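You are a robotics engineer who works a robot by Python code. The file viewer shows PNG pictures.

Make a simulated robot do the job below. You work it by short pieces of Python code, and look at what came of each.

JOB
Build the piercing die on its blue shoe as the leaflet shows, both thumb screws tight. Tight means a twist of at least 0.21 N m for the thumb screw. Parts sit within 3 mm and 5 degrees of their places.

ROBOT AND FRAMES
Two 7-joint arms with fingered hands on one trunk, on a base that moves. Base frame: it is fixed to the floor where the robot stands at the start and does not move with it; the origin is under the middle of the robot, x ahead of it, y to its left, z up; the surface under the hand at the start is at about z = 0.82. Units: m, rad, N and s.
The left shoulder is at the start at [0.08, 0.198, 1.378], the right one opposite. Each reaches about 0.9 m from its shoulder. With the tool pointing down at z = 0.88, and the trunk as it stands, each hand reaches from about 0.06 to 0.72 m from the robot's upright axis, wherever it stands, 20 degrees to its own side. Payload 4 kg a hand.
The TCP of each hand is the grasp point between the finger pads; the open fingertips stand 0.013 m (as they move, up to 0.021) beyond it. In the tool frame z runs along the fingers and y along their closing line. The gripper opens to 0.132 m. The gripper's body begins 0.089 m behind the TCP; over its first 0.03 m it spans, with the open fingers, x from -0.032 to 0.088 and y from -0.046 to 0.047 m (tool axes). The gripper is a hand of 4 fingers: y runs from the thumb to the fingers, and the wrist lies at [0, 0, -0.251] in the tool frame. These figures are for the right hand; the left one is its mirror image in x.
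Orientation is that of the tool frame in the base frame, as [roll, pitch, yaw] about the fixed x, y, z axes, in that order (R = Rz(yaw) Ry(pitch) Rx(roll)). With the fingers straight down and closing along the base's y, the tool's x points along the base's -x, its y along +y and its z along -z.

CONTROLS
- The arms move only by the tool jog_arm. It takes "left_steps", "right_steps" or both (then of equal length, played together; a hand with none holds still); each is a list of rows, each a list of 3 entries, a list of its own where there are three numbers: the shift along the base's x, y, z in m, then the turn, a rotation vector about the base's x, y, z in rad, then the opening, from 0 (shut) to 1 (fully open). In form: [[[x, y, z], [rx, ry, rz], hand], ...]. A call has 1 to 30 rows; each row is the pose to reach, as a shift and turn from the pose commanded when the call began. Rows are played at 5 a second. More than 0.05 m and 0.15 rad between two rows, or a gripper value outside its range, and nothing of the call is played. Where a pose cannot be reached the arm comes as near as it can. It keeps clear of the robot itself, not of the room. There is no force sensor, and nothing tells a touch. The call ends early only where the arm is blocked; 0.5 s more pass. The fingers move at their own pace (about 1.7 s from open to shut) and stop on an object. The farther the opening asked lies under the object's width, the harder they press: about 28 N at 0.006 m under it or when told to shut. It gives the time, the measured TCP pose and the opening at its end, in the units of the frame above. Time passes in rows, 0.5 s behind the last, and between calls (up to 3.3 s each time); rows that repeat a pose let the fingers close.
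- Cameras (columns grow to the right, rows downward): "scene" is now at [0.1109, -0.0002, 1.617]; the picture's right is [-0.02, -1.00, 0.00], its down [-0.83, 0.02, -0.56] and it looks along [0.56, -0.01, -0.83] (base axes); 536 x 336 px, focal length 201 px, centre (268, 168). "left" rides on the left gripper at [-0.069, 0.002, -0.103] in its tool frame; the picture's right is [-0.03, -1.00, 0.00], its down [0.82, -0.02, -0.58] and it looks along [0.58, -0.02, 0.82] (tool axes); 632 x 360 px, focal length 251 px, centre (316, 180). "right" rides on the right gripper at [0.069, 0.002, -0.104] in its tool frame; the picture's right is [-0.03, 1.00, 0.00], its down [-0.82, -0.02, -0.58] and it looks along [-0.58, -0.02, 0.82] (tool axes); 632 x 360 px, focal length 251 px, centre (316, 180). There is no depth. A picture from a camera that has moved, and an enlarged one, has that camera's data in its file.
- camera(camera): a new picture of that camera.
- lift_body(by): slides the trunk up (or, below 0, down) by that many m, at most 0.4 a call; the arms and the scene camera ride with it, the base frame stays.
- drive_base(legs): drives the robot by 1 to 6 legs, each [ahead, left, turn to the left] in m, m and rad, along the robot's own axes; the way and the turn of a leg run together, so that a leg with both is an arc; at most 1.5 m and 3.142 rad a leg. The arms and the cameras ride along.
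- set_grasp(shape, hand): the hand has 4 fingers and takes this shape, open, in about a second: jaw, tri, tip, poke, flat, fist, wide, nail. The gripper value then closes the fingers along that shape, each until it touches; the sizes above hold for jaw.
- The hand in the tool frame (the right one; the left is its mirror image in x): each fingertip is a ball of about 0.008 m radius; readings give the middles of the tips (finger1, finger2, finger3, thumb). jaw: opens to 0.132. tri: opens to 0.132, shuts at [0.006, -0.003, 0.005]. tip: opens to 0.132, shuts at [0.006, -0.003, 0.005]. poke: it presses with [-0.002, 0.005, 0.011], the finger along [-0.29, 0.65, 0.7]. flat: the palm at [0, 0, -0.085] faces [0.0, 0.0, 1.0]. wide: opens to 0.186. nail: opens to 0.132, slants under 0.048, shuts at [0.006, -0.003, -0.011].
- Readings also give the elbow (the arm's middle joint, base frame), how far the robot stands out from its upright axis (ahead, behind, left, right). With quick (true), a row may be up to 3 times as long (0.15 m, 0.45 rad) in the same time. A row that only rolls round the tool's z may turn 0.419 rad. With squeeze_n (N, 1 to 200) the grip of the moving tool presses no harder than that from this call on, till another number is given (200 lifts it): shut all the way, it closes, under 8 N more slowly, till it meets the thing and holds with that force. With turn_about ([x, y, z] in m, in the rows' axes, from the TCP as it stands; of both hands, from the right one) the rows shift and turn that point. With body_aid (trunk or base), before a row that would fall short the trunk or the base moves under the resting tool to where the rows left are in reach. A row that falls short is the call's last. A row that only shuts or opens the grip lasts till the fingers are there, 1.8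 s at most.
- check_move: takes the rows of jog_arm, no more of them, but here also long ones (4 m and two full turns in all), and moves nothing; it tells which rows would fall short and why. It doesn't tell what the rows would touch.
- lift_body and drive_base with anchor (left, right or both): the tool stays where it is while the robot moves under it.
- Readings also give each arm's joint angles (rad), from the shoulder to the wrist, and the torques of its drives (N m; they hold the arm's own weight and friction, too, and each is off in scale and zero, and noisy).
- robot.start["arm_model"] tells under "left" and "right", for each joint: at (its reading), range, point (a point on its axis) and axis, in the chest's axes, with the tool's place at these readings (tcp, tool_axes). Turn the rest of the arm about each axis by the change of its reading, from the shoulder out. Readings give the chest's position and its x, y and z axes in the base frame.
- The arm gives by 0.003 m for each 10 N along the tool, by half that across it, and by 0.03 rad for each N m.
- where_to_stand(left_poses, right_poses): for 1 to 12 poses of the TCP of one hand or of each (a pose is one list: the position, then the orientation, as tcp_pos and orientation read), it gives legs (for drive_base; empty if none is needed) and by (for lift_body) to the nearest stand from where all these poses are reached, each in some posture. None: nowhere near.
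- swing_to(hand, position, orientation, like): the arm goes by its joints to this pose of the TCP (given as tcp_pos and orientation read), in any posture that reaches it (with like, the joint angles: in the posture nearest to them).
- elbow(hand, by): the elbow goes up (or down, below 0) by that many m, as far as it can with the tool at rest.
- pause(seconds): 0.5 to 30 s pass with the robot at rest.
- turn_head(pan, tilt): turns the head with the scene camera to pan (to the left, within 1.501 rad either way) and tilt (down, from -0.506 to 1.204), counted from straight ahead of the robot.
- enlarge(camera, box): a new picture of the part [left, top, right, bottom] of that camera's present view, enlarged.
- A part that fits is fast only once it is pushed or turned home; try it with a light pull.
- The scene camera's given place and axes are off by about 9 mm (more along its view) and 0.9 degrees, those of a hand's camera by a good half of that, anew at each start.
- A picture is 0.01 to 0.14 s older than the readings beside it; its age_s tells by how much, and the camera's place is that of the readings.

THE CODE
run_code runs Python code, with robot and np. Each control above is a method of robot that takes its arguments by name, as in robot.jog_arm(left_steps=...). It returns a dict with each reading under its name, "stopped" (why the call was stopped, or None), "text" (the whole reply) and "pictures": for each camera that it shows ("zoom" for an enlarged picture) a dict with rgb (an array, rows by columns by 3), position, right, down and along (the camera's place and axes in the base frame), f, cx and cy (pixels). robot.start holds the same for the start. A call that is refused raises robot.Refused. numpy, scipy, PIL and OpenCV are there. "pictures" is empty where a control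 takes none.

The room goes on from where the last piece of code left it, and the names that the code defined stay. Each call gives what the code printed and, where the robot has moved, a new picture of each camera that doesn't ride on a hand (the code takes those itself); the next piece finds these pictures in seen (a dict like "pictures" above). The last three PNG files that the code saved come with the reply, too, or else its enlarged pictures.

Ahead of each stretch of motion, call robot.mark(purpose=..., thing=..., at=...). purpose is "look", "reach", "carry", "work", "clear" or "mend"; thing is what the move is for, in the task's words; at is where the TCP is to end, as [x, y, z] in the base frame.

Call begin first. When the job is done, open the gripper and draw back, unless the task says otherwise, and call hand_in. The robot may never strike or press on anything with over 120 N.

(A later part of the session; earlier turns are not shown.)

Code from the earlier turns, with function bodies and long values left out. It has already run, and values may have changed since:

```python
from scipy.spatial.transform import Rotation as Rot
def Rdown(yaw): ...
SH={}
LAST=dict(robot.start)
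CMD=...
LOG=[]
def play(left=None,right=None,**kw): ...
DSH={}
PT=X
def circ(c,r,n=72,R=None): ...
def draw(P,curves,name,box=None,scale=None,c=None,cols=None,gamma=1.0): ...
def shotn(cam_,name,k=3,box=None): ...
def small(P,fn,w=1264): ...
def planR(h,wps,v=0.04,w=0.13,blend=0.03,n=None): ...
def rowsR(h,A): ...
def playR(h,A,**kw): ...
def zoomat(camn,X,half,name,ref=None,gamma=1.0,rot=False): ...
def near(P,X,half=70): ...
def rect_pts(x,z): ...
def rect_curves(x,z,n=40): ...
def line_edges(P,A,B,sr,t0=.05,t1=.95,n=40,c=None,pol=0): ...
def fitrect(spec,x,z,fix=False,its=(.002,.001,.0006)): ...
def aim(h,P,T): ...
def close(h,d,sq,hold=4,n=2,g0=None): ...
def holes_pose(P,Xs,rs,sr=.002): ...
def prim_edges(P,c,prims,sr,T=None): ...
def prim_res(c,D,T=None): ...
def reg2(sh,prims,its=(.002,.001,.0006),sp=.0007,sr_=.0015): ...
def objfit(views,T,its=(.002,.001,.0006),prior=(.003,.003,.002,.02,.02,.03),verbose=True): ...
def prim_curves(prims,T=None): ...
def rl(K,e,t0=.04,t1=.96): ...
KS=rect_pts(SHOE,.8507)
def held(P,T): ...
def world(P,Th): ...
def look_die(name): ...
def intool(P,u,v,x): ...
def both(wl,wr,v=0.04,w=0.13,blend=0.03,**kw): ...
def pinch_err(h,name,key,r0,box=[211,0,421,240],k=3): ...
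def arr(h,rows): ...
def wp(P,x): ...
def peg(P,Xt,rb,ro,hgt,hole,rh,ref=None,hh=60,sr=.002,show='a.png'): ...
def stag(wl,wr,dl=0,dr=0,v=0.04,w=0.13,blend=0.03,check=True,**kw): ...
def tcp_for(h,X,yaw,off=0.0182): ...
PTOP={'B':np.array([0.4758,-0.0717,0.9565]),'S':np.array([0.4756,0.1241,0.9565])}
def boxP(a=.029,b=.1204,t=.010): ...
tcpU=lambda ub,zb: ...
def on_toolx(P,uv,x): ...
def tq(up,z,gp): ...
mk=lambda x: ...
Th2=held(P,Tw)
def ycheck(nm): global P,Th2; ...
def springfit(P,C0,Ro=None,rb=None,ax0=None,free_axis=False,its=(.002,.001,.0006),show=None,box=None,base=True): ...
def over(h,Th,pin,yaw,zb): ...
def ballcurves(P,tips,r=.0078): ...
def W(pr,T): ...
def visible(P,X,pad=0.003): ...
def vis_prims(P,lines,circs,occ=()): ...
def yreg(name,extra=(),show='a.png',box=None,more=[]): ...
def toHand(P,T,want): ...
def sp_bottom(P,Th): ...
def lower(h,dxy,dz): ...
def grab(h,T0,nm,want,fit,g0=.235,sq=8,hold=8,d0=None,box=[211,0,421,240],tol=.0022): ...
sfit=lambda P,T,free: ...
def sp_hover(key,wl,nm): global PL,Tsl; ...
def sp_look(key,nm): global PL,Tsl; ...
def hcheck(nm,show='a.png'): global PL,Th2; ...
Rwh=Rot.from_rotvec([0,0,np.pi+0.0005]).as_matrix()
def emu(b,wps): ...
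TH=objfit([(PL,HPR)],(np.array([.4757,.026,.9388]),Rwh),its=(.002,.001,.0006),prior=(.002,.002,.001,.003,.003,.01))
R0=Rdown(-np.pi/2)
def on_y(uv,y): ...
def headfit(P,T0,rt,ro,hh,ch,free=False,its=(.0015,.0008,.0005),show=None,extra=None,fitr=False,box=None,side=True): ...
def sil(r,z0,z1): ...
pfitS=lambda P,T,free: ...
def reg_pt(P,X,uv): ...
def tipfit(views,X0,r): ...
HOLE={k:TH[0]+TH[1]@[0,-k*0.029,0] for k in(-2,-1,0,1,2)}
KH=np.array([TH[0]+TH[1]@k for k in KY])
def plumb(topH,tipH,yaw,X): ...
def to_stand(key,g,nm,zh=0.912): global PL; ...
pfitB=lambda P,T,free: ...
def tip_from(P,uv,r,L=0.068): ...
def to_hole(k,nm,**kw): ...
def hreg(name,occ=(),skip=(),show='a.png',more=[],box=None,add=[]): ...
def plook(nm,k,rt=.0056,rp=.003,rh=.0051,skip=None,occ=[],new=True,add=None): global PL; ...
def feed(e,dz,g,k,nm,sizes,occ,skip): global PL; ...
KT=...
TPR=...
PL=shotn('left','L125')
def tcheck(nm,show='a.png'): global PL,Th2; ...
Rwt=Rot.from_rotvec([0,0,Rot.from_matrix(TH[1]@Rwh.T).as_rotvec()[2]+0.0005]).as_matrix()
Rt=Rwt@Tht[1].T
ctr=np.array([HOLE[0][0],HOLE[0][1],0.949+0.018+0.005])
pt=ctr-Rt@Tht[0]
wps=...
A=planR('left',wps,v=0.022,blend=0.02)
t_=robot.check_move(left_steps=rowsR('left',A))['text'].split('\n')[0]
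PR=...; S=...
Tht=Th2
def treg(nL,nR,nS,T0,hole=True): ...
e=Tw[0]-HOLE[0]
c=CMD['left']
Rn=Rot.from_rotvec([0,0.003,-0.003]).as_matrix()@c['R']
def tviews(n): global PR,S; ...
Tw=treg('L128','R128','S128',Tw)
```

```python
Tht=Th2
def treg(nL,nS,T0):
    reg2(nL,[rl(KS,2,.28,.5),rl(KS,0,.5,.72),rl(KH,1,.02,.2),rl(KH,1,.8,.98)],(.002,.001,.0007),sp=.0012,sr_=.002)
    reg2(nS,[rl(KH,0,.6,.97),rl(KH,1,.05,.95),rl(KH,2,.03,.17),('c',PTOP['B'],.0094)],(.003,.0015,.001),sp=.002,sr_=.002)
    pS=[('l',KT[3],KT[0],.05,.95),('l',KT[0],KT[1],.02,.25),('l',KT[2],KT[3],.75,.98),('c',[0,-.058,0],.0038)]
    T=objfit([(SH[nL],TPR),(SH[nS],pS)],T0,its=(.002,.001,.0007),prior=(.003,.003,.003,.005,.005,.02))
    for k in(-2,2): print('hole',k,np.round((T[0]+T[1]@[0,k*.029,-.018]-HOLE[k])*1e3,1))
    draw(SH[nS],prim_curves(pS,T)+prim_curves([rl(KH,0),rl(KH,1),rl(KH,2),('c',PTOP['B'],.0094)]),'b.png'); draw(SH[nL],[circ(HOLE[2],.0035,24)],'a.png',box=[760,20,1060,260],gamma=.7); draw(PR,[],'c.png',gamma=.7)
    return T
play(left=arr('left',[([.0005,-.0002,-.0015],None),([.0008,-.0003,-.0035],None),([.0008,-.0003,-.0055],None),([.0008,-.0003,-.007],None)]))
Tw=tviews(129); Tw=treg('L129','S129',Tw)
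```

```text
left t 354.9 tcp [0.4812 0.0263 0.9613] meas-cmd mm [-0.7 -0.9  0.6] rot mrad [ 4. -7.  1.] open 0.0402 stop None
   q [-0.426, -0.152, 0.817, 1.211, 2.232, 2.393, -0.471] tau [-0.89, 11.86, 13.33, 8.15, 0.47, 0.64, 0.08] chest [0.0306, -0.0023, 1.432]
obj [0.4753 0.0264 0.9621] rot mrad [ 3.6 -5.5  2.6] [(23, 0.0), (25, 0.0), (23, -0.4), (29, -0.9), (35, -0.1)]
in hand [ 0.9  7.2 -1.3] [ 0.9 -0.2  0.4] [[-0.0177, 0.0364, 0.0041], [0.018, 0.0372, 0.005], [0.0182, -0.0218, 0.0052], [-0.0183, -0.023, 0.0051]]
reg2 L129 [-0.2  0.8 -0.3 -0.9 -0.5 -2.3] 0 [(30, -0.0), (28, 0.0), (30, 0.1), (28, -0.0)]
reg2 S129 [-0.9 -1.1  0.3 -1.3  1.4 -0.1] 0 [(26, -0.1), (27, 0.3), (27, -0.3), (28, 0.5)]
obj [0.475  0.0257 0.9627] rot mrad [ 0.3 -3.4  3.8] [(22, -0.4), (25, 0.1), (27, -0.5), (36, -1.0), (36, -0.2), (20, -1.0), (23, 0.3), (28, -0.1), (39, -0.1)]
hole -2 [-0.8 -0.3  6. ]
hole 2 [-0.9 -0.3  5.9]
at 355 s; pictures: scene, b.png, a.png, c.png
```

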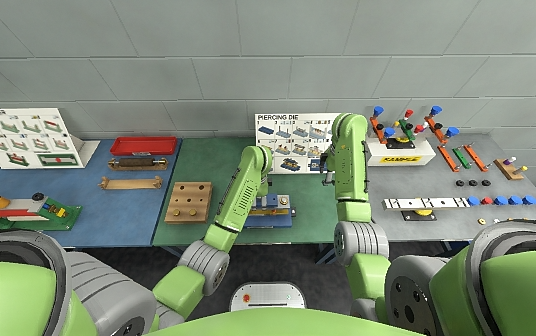

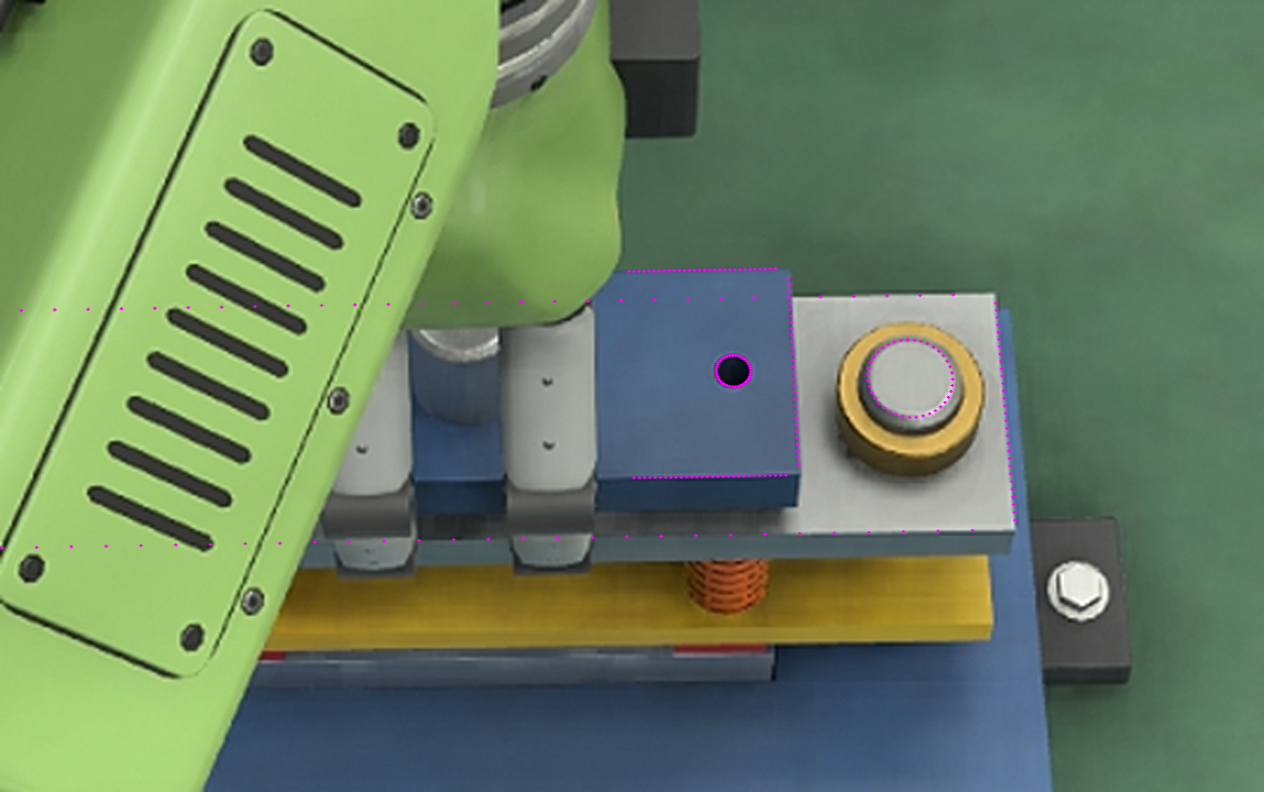

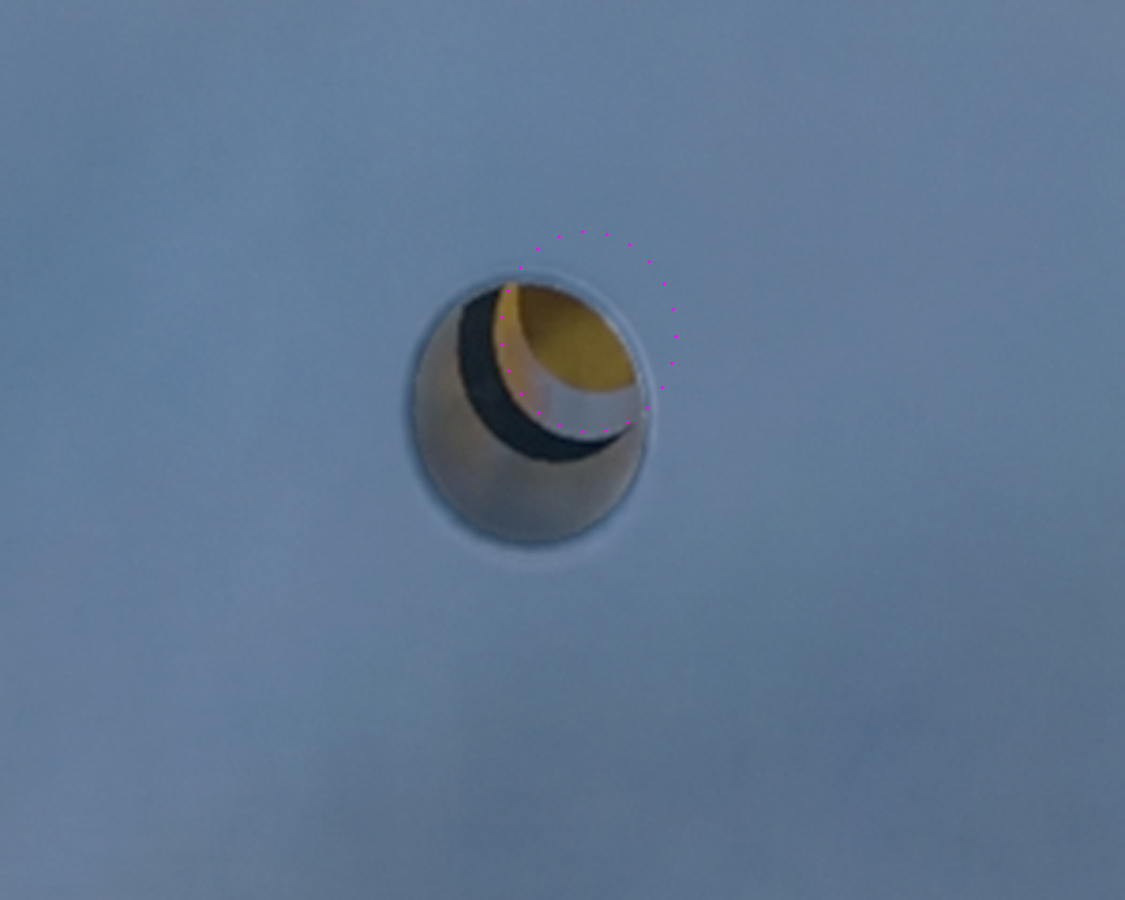

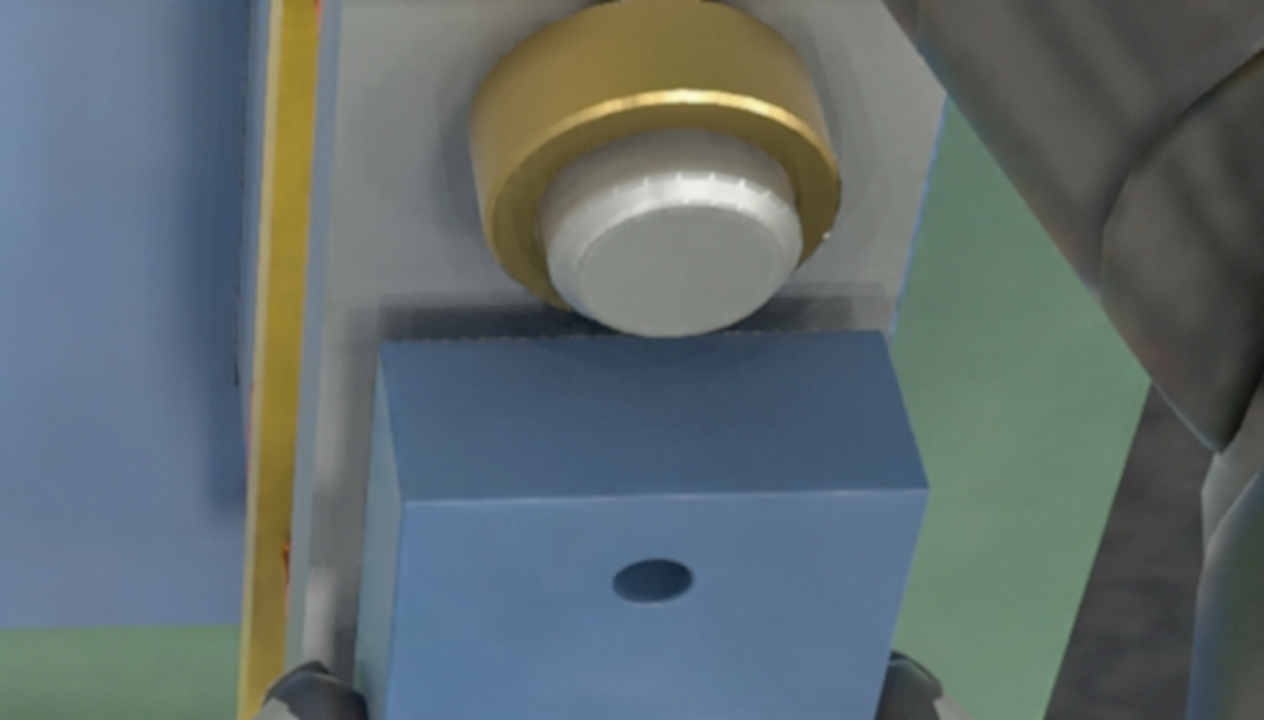

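```python
import inspect
robot.mark(purpose='carry',thing='top plate',at=[0.4823,0.0273,0.9535])
play(left=arr('left',[([.0003,.0001,-.0012],None),([.0005,.0002,-.003],None),([.0005,.0002,-.0048],None),([.0005,.0002,-.0063],None),([.0005,.0002,-.0072],None)]))
Tw=tviews(20); Tw=treg('L20','S20',Tw)
```

```text
left t 356.4 tcp [0.4803 0.0272 0.9571] meas-cmd mm [-2.1 -0.2  3.6] rot mrad [ 4. -0. -1.] open 0.0365 stop None
   q [-0.422, -0.141, 0.799, 1.204, 2.246, 2.379, -0.464] tau [0.42, 9.45, 11.15, 6.18, 0.19, 0.32, 0.02] chest [0.0278, -0.0033, 1.432]
obj [0.4747 0.0258 0.9562] rot mrad [ 0.9 -4.   3.5] [(24, -0.0), (22, 0.1), (25, -0.7), (34, -0.9), (34, -0.1)]
in hand [0.9 6.7 0.3] [5.7 2.9 0.3] [[-0.018, 0.0323, 0.0043], [0.0182, 0.0331, 0.0041], [0.0176, -0.0203, 0.0037], [-0.0178, -0.0201, 0.0044]]
reg2 L20 [ 0.3  0.3 -0.5 -0.4 -0.6 -0.7] 0 [(29, 0.0), (27, 0.1), (29, 0.0), (30, -0.0)]
reg2 S20 [-1.4 -0.9 -1.  -0.7  1.7 -1.4] 0 [(25, -0.1), (30, 0.3), (24, -0.1), (32, 0.4)]
obj [0.4749 0.0257 0.9567] rot mrad [-0.8 -1.2  3.4] [(24, -0.1), (22, 0.1), (27, -0.6), (33, -1.0), (30, 0.2), (25, -0.5), (24, 0.1), (30, 0.1), (31, 0.0)]
hole -2 [-0.9 -0.3  0. ]
hole 2 [-1.1 -0.3 -0.1]
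at 356 s; pictures: scene, b.png, a.png, c.png
```

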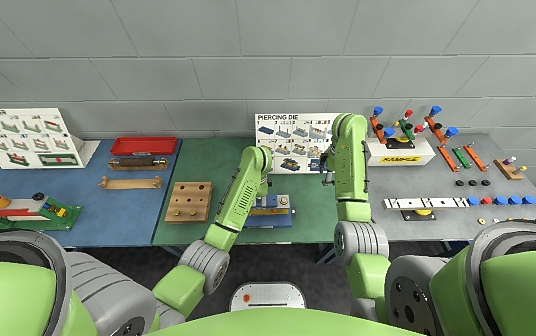

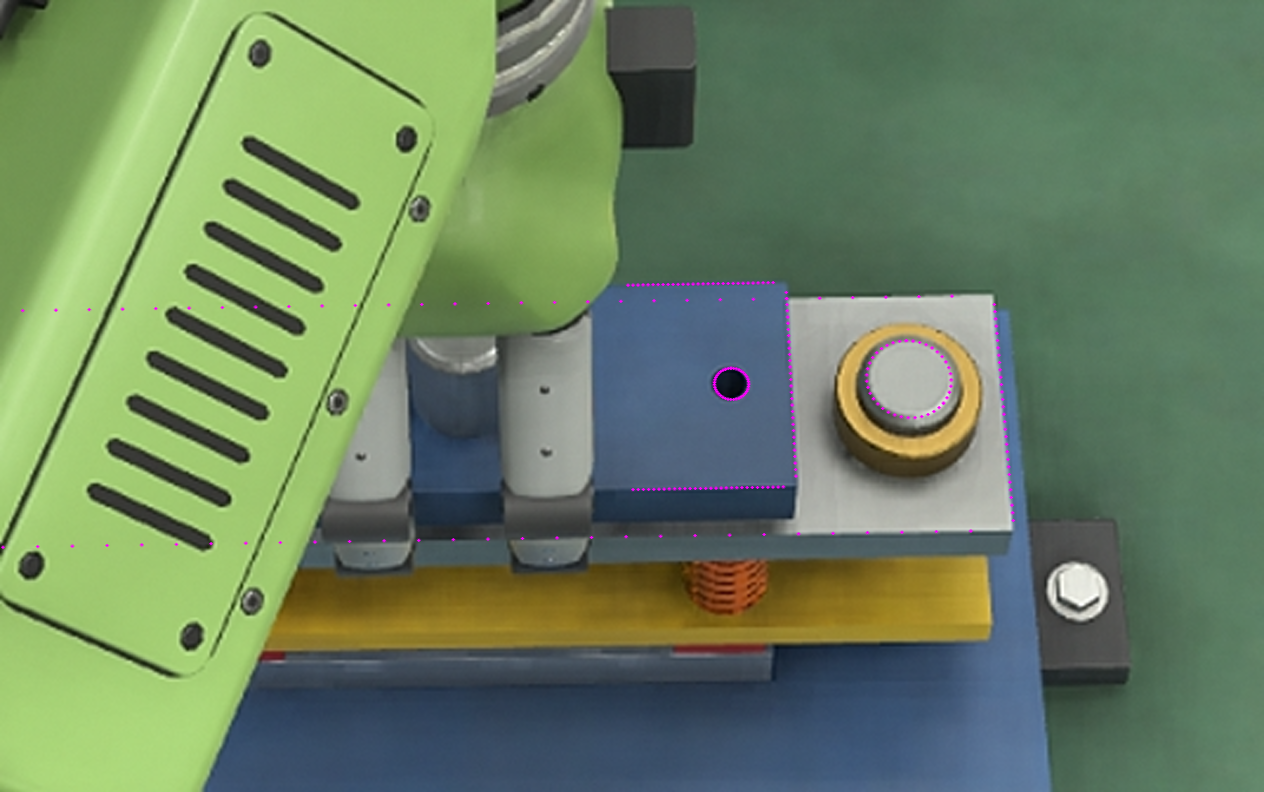

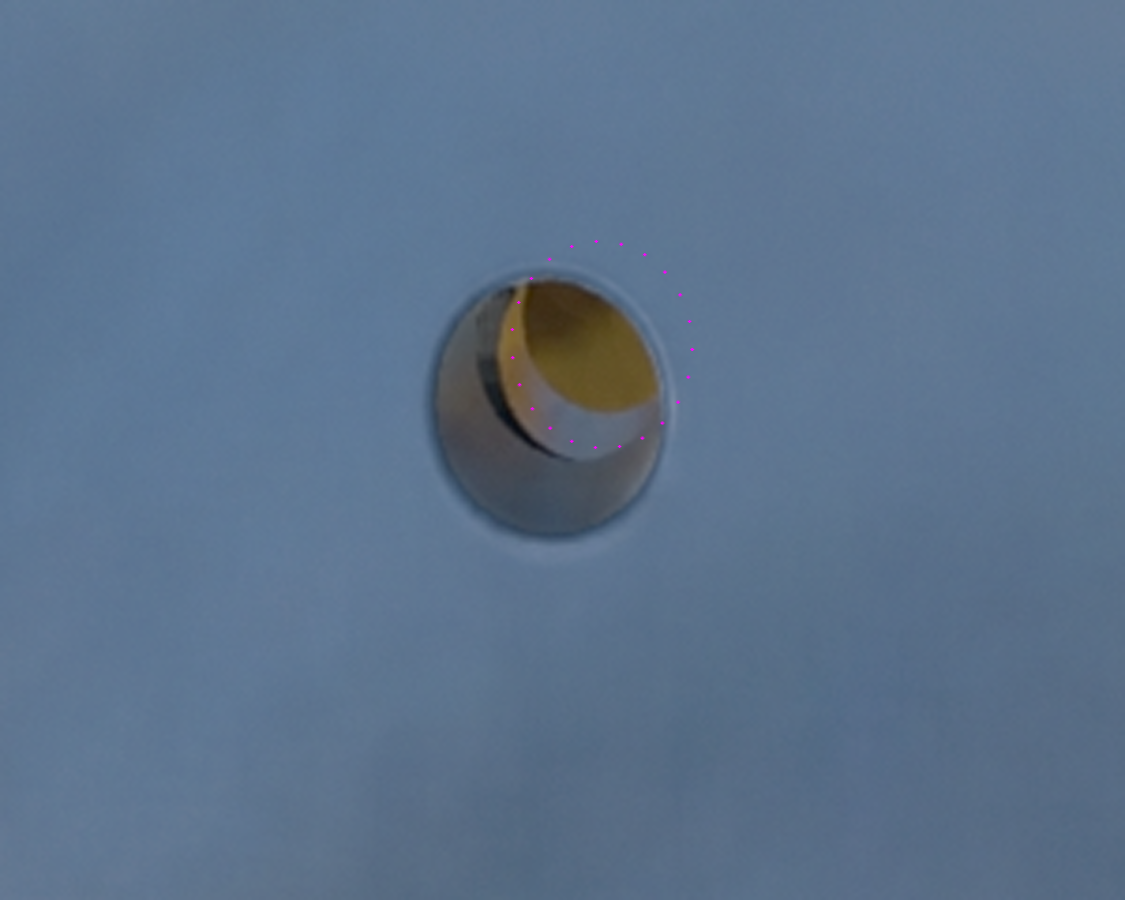

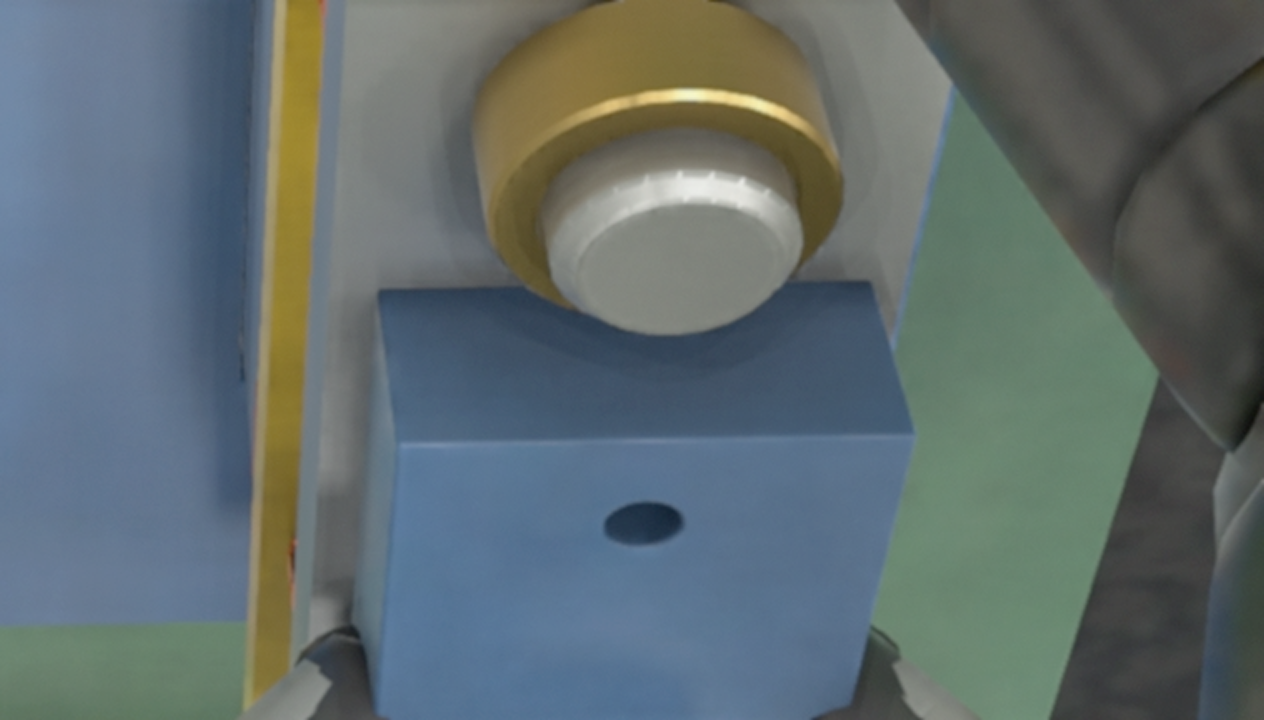

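```python
robot.mark(purpose='carry',thing='top plate',at=[0.4826,0.0275,0.9565])
play(left=arr('left',[([.0001,.0001,.0015],None),([.0002,.0002,.003],None)]))
Tw=tviews(21); Tw=treg('L21','S21',Tw)
```

```text
left t 356.9 tcp [0.4804 0.0271 0.9575] meas-cmd mm [-2.2 -0.5  1. ] rot mrad [ 5.  2. -1.] open 0.0362 stop None
   q [-0.424, -0.141, 0.803, 1.203, 2.243, 2.384, -0.466] tau [-0.19, 12.31, 13.68, 7.79, 0.06, 0.29, 0.03] chest [0.0298, -0.0018, 1.433]
obj [0.4737 0.0254 0.9573] rot mrad [0.2 3.2 3.7] [(23, -0.0), (20, 0.1), (24, -0.6), (35, -1.0), (33, 0.1)]
in hand [0.9 6.8 0.5] [1.  2.6 0.3] [[-0.018, 0.0323, 0.0043], [0.0182, 0.0331, 0.0041], [0.0176, -0.0203, 0.0037], [-0.0178, -0.0201, 0.0044]]
reg2 L21 [ 1.3 -0.6  0.1  0.3  0.1 -0.4] 0 [(30, 0.0), (24, 0.0), (27, 0.0), (29, -0.0)]
reg2 S21 [-1.4 -0.9 -1.2 -0.7  1.6 -2.3] 0 [(25, -0.2), (30, 0.3), (28, -0.2), (31, 0.6)]
obj [0.475  0.0258 0.9568] rot mrad [-1.4  2.2  3.6] [(22, -0.1), (25, 0.1), (27, -0.7), (34, -0.9), (31, 0.1), (24, -0.5), (11, 0.3), (27, -0.1), (34, -0.0)]
hole -2 [-0.9 -0.2  0.1]
hole 2 [-1.1 -0.2 -0.1]
at 357 s; pictures: scene, b.png, a.png, c.png
```

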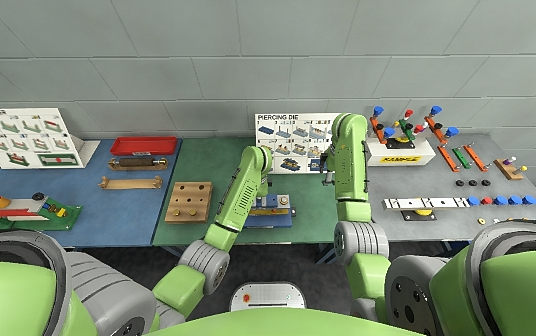

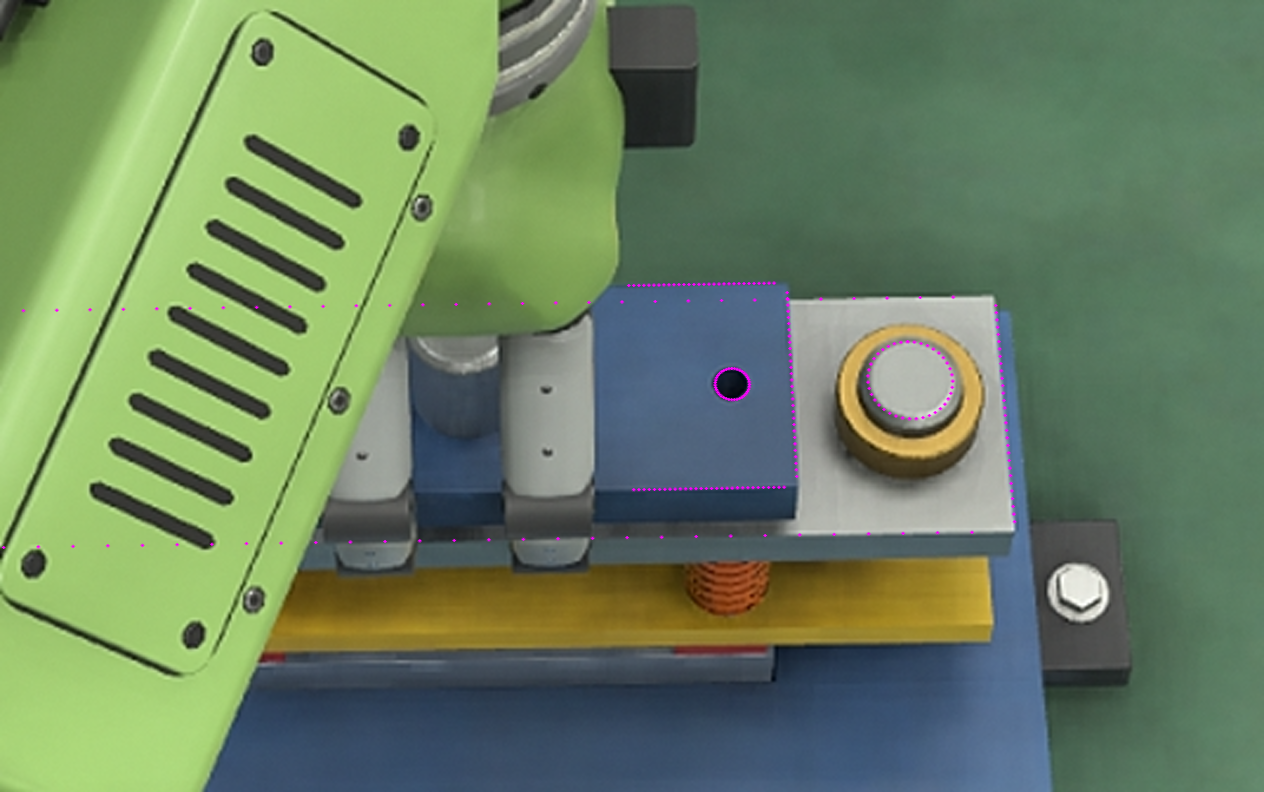

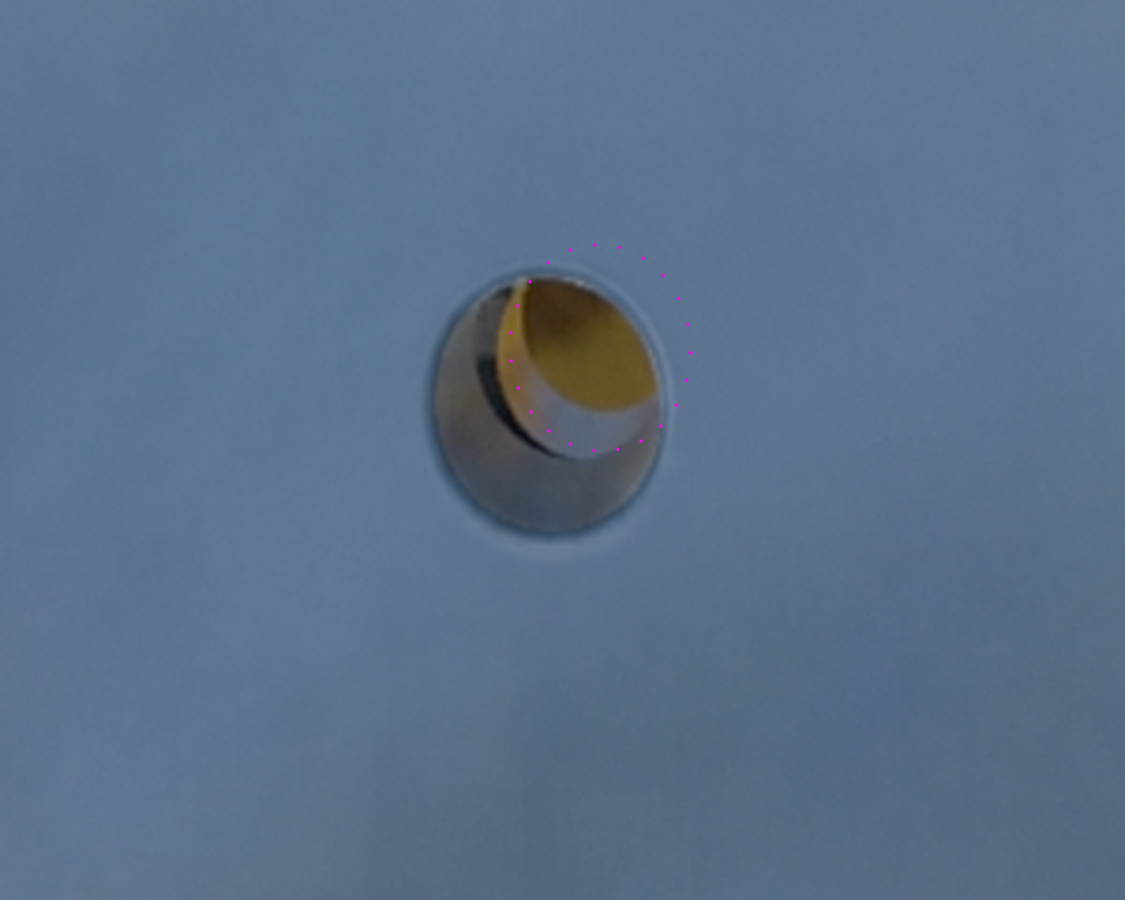

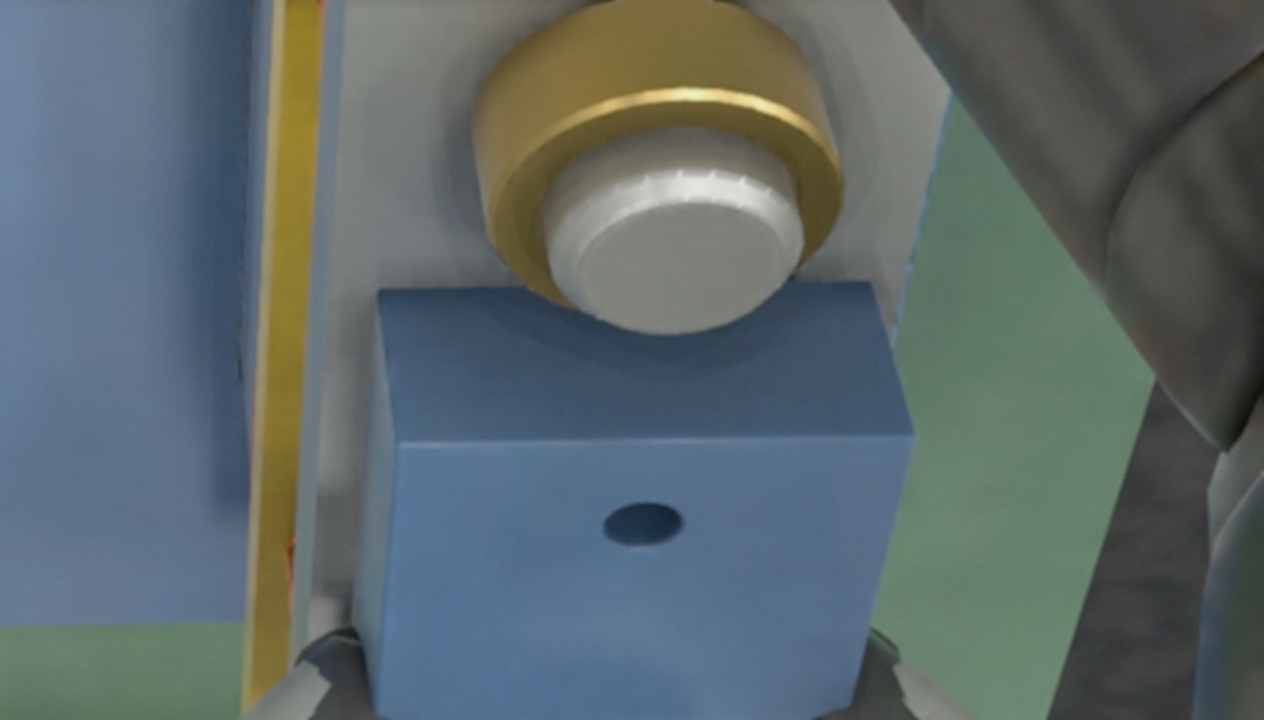

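```python
for L in LOG[-8:]:
    print(L['time'],L['left_tcp_pos'],L['left_joint torques'],L['left_joint angles'],L['chest position'])
print(list(SH.keys())[-40:])
print(TPR)
print(HOLE)
```

```text
345.9 [0.6056, 0.095, 0.8376] [0.74, 16.86, 11.39, 6.8, -0.11, -0.84, 0.07] [-0.199, 0.494, 0.201, 0.695, 2.635, 1.67, -0.302] [0.029, -0.0031, 1.4329]
347.8 [0.6071, 0.0959, 0.8366] [0.15, 15.69, 10.21, 5.21, 0.13, 0.38, 0.09] [-0.201, 0.494, 0.201, 0.698, 2.637, 1.665, -0.302] [0.0307, -0.003, 1.4339]
349.5 [0.6092, 0.0938, 0.8672] [0.12, 20.71, 14.86, 8.29, -0.06, 0.12, -0.01] [-0.202, 0.421, 0.302, 0.778, 2.573, 1.808, -0.363] [0.0311, -0.0026, 1.4317]
352.5 [0.4863, 0.0274, 0.97] [0.35, 14.04, 15.04, 8.55, -0.05, 0.1, -0.01] [-0.419, -0.14, 0.84, 1.189, 2.213, 2.423, -0.499] [0.0305, -0.0022, 1.4319]
353.3 [0.4821, 0.0289, 0.9682] [0.56, 13.84, 14.72, 9.02, 0.1, -0.04, 0.06] [-0.424, -0.157, 0.84, 1.206, 2.215, 2.421, -0.492] [0.0301, -0.0023, 1.4319]
354.9 [0.4812, 0.0263, 0.9613] [-0.89, 11.86, 13.33, 8.15, 0.47, 0.64, 0.08] [-0.426, -0.152, 0.817, 1.211, 2.232, 2.393, -0.471] [0.0306, -0.0023, 1.432]
356.4 [0.4803, 0.0272, 0.9571] [0.42, 9.45, 11.15, 6.18, 0.19, 0.32, 0.02] [-0.422, -0.141, 0.799, 1.204, 2.246, 2.379, -0.464] [0.0278, -0.0033, 1.432]
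356.9 [0.4804, 0.0271, 0.9575] [-0.19, 12.31, 13.68, 7.79, 0.06, 0.29, 0.03] [-0.424, -0.141, 0.803, 1.203, 2.243, 2.384, -0.466] [0.0298, -0.0018, 1.433]
['L104', 'L105', 'R105', 'L106', 'R106', 'L107', 'L108', 'L109', 'L110', 'L111a', 'L111b', 'L112', 'L113', 'L114', 'L115a', 'L115b', 'L116', 'L117a', 'L117b', 'L118', 'L119', 'L120', 'L121a', 'L121b', 'L122', 'L123', 'L124', 'L125', 'L126', 'L127', 'R127', 'S127', 'L128', 'R128', 'S128', 'L129', 'R129', 'S129', 'S20', 'S21']
[('l', array([ 0.0248, -0.0712,  0.    ]), array([0.0248, 0.0712, 0.    ]), 0.03, 0.95), ('l', array([-0.0248,  0.0712,  0.    ]), array([-0.0248, -0.0712,  0.    ]), 0.05, 0.97), ('l', array([-0.0248, -0.0712,  0.    ]), array([ 0.0248, -0.0712,  0.    ]), 0.05, 0.95), ('c', [0, 0.058, 0], 0.0038), ('c', [0, -0.058, 0], 0.0038)]
{-2: array([ 0.4761, -0.032 ,  0.9387]), -1: array([ 0.476 , -0.003 ,  0.9387]), 0: array([0.4759, 0.026 , 0.9388]), 1: array([0.4759, 0.055 , 0.9388]), 2: array([0.4758, 0.084 , 0.9388])}
at 357 s; pictures: none, as the robot has not moved
```

```python
AM=robot.start['arm_model']; print({k:(v if k!='joints' else len(v)) for k,v in AM['left'].items()} if isinstance(AM['left'],dict) else AM['left'])
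print([k for k in LOG[-1].keys()])
```

```text
{'at': [0.86132, -0.33458, 1.41197, 0.98297, 1.84987, 2.85745, 2.55918], 'range': [[-1.8675, 1.8675], [-1.15192, 2.16421], [-0.45379, 1.65806], [0.03491, 2.56563], [-2.86234, 2.86234], [-2.86234, 2.86234], [-3.00197, 3.00197]], 'point': [[0.0778, 0.1962, 0.1005], [0.0779, 0.1963, 0.0004], [0.0422, 0.1546, -0.1583], [0.1498, 0.2798, -0.2058], [0.2169, 0.358, -0.1915], [0.3361, 0.4969, -0.0937], [0.3362, 0.497, -0.1637]], 'axis': [[-0.0015, -0.0009, 1.0], [0.7587, -0.6515, 0.0006], [0.7587, -0.6515, 0.0006], [0.7587, -0.6515, 0.0006], [-0.5742, -0.6691, -0.4717], [-0.7243, -0.4769, 0.4979], [-0.0024, -0.0011, 1.0]], 'slides': [False, False, False, False, False, False, False], 'tcp': [0.3367, 0.4972, -0.345], 'tool_axes': [[-1.0, -0.0001, -0.0024], [-0.0001, 1.0, 0.0011], [0.0024, 0.0011, -1.0]]}
['stopped', 'time', 'left_tcp_pos', 'left_orientation', 'left_opening', 'left_shape', 'left_fingertips', 'left_joint angles', 'left_joint torques', 'left_elbow', 'right_tcp_pos', 'right_orientation', 'right_opening', 'right_shape', 'right_fingertips', 'right_joint angles', 'right_joint torques', 'right_elbow', "left joints allow a turn about the tool's z of", 'trunk travel left (down, up)', 'robot x, y, heading', 'stands out', 'chest position', 'chest axes', 'head pan, tilt']
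at 357 s; pictures: none, as the robot has not moved
```

```python
def fk(h,q):
    m=AM[h]; P=np.array(m['point'],float);A=np.array(m['axis'],float);A/=np.linalg.norm(A,axis=1)[:,None]; t=np.array(m['tcp'],float); T=np.array(m['tool_axes'],float).T
    for i in range(7):
        R=Rot.from_rotvec(A[i]*(q[i]-m['at'][i])).as_matrix()
        for j in range(i+1,7): P[j]=P[i]+R@(P[j]-P[i]); A[j]=R@A[j]
        t=P[i]+R@(t-P[i]); T=R@T
    return P,A,t,T
def jac(h,L):
    P,A,t,T=fk(h,L[h+'_joint angles']); C=np.array(L['chest axes']).T
    Jv=np.array([C@np.cross(A[i],t-P[i]) for i in range(7)]).T; Jw=(C@A.T)
    return Jv,Jw,np.array(L['chest position'])+C@t
Jv,Jw,t=jac('left',LOG[-1]); print(t,LOG[-1]['left_tcp_pos']); print(np.round(Jv,3)); print(np.round(Jw,2))
def force(h,L,L0,w=np.array([.5,.7,.6,.4,.12,.12,.05])):
    Jv,Jw,t=jac(h,L); d=np.array(L[h+'_joint torques'])-(np.array(L0[h+'_joint torques']) if isinstance(L0,dict) else L0)
    return np.linalg.lstsq(Jv.T/w[:,None],d/w,rcond=None)[0]
t0=(np.array(LOG[-5]['left_joint torques'])+LOG[-4]['left_joint torques'])/2
for L in LOG[-5:]: print(L['time'],np.round(force('left',L,t0),1))
print(LAST["left joints allow a turn about the tool's z of"],LAST['trunk travel left (down, up)'])
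```

```text
[0.4802 0.027  0.9586] [0.4804, 0.0271, 0.9575]
[[ 0.168  0.433  0.281  0.18  -0.099 -0.194 -0.   ]
 [ 0.373 -0.195 -0.127 -0.082 -0.219 -0.1   -0.   ]
 [ 0.     0.409  0.432  0.301 -0.     0.001  0.   ]]
[[ 0.   -0.41 -0.41 -0.41 -0.87 -0.39  0.01]
 [-0.   -0.91 -0.91 -0.91  0.39  0.77 -0.  ]
 [ 1.   -0.   -0.   -0.   -0.29  0.5   1.  ]]
352.5 [-0.6  0.5  0.4]
353.3 [ 0.6 -0.5 -0.4]
354.9 [-2.8 -1.  -1.7]
356.4 [-1.7  0.2 -7.9]
356.9 [-1.5  0.3 -2.1]
[2.793, -3.665] [-0.841, -0.001]
at 357 s; pictures: none, as the robot has not moved
```

```python
play(left=arr('left',[([.0006,0,.0002],None),([.0012,0,.0004],None)]))
print(np.round(force('left',LOG[-1],t0),1))
Tw=tviews(22); Tw=treg('L22','S22',Tw)
```

```text
left t 358.0 tcp [0.4842 0.0283 0.9575] meas-cmd mm [0.4 0.7 0.6] rot mrad [3. 3. 1.] open 0.0361 stop None
   q [-0.421, -0.133, 0.801, 1.194, 2.244, 2.386, -0.469] tau [0.99, 15.08, 14.74, 8.75, -0.1, -0.33, 0.02] chest [0.0298, -0.002, 1.433]
[ 2.2 -0.3 -1.2]
obj [0.4766 0.0266 0.9573] rot mrad [0.9 7.4 4.8] [(22, 0.2), (24, 0.2), (26, -0.8), (33, -0.8), (31, -0.1)]
in hand [0.9 6.8 0.5] [-1.7  1.3 -1. ] [[-0.018, 0.0323, 0.0043], [0.0182, 0.0331, 0.0041], [0.0176, -0.0203, 0.0037], [-0.0178, -0.0201, 0.0044]]
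reg2 L22 [ 0.3  0.4  0.3 -1.1 -0.3 -1.5] 0 [(30, -0.0), (25, 0.1), (28, 0.1), (29, -0.0)]
reg2 S22 [-0.9 -1.4 -0.  -1.8  1.2 -1. ] 0 [(23, -0.0), (23, 0.3), (25, -0.3), (25, 0.6)]
obj [0.4768 0.0259 0.9569] rot mrad [-4.4 10.8  5. ] [(20, -0.4), (20, 0.1), (24, -1.0), (30, -1.3), (36, 0.1), (22, -1.0), (27, 0.4), (24, -0.2), (36, 0.0)]
hole -2 [ 0.8 -0.1  0.4]
hole 2 [ 0.5 -0.1 -0.2]
at 358 s; pictures: scene, b.png, a.png, c.png
```

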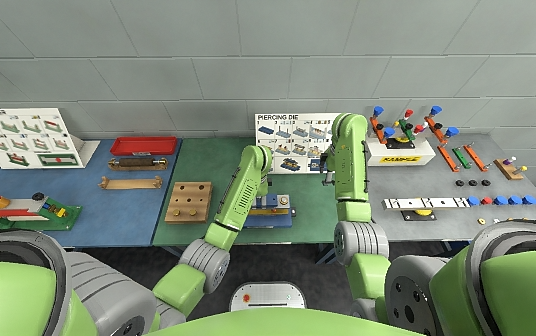

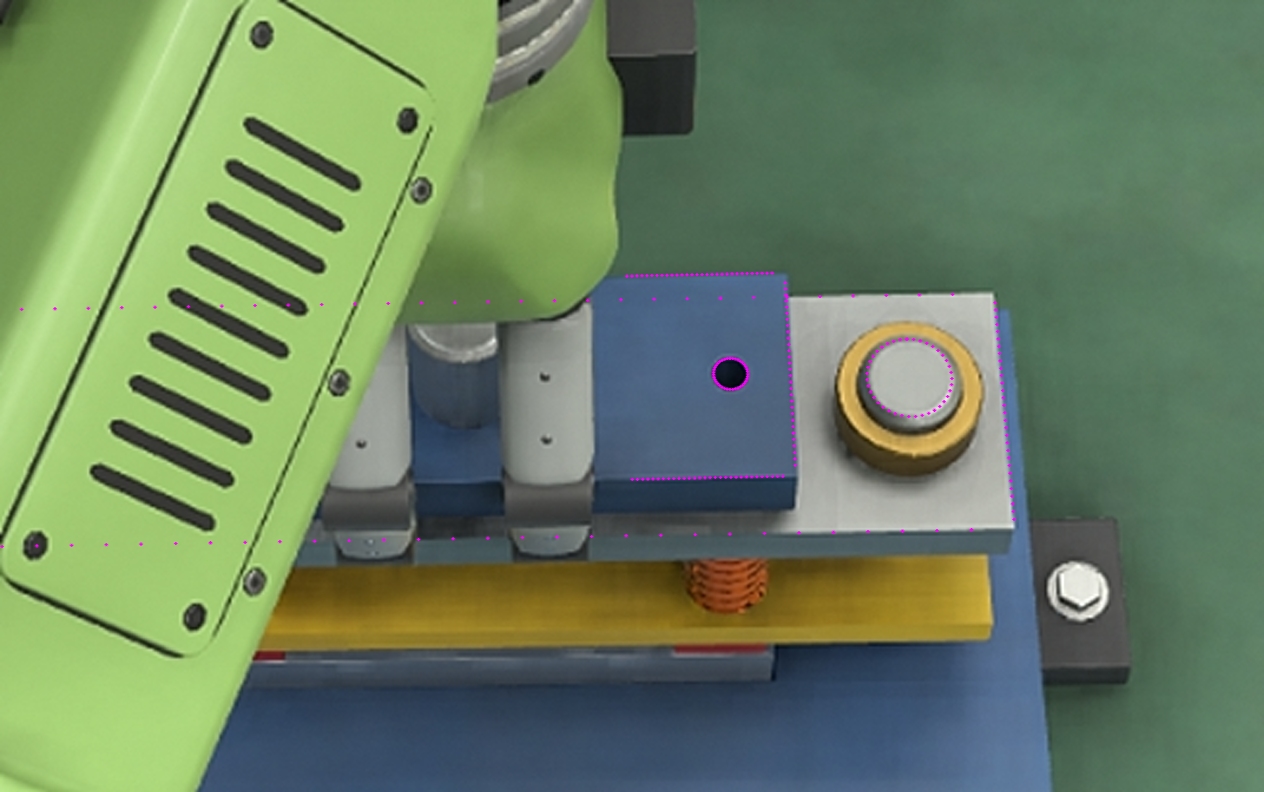

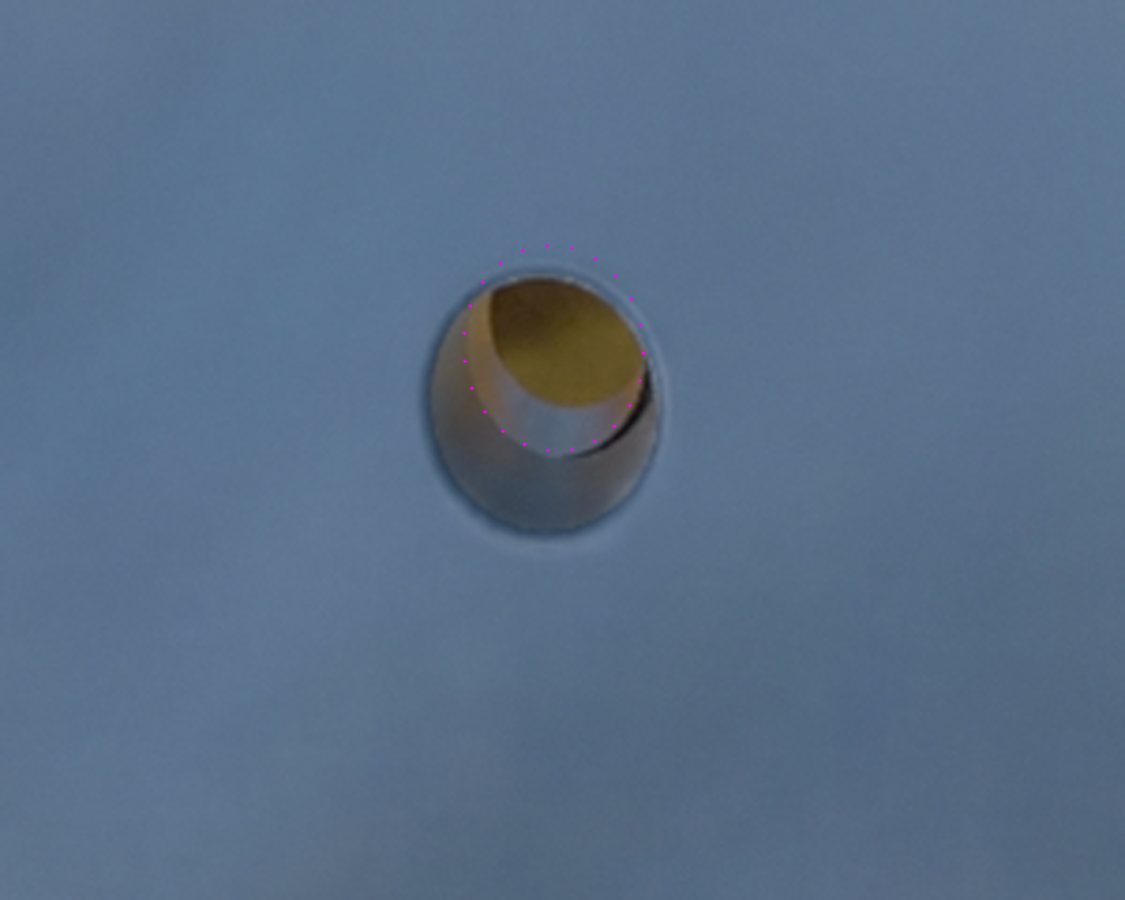

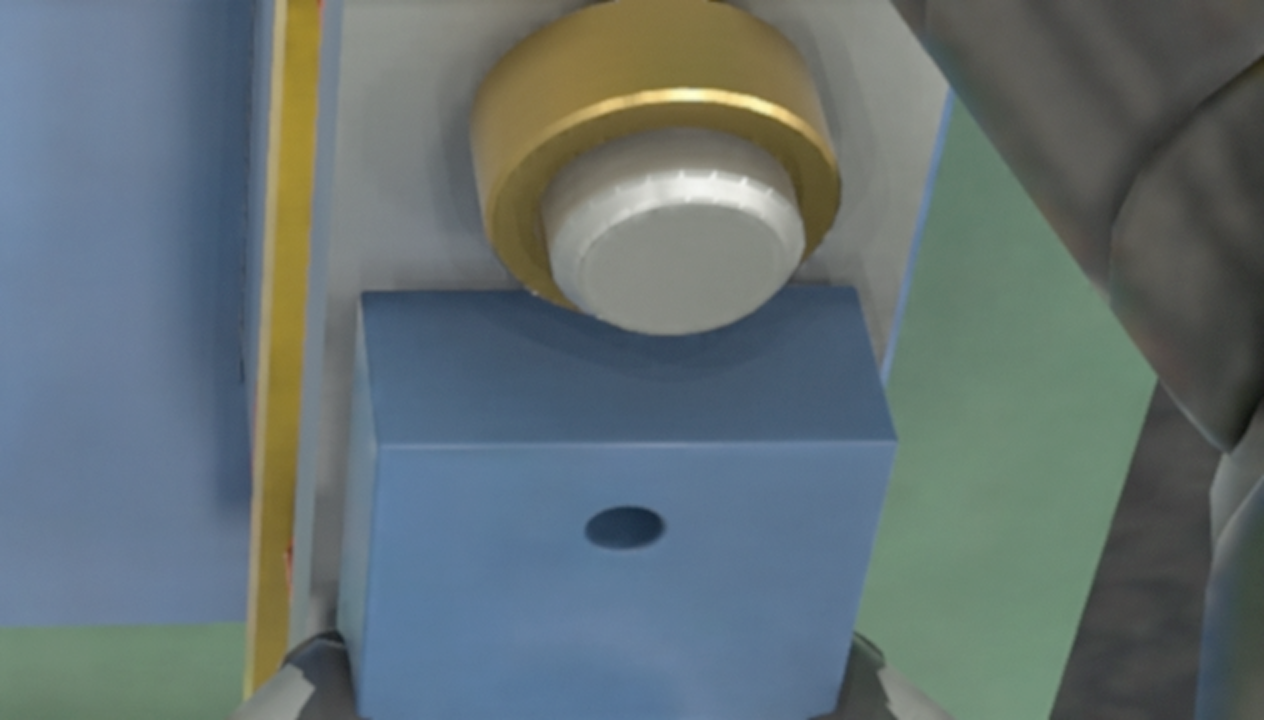

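```python
c=CMD['left']; hp=np.array([PT['sc_r'][0],PT['sc_r'][1],0.912])
robot.mark(purpose='clear',thing='top plate',at=[0.483,0.035,1.0])
A0=[(c['p'].copy(),c['R'],0.55)]
g_=c['g']; c['g']=0.55
wps=[(c['p']+[-.002,0,.05],None,None),([0.472,0.16,1.005],Rdown(-1.0),0.42),([hp[0],hp[1],0.965],Rdown(0),0.27),(hp,None,None)]
A=planR('left',wps,v=0.04,blend=0.03); c['g']=g_
t_=robot.check_move(left_steps=rowsR('left',A0+A))['text']; print(len(A),t_.split('\n')[0])
if 'short' not in t_:
    playR('left',A0,squeeze_n=4); print(LAST['left_fingertips'])
    robot.mark(purpose='reach',thing='thumb screw',at=[float(x) for x in hp])
    playR('left',A)
    PL=shotn('left','L130'); small(PL,'a.png')
    S=zoomat('scene',np.array([0.4756,0.026,0.95]),24,'b.png'); S['name']='S130'; SH['S130']=S
    PR=zoomat('right',HOLE[0]+[0,0,.018],40,'c.png',gamma=.8)
```

```text
16 every row is in reach
left t 359.7 tcp [0.483  0.0273 0.9575] meas-cmd mm [-0.8 -0.3  0.6] rot mrad [3. 2. 3.] open 0.0725 stop None
   q [-0.421, -0.129, 0.796, 1.194, 2.248, 2.377, -0.464] tau [0.3, 9.79, 10.64, 5.7, 0.0, -0.02, 0.05] chest [0.0297, -0.0021, 1.4323]
[[-0.0191, 0.0449, 0.0046], [0.0181, 0.0463, 0.0057], [0.0171, -0.0439, 0.0054], [-0.0183, -0.0427, 0.0047]]
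left t 363.3 tcp [0.4585 0.312  0.9135] meas-cmd mm [-0.4  1.2  1.5] rot mrad [1. 1. 5.] open 0.035 stop None
   q [0.319, -0.154, 0.501, 1.487, 2.29, 2.314, 0.405] tau [-0.21, 7.49, 9.27, 6.0, 0.08, -0.1, 0.06] chest [0.0284, -0.0012, 1.4322]
at 363 s; pictures: scene, a.png, b.png, c.png
```

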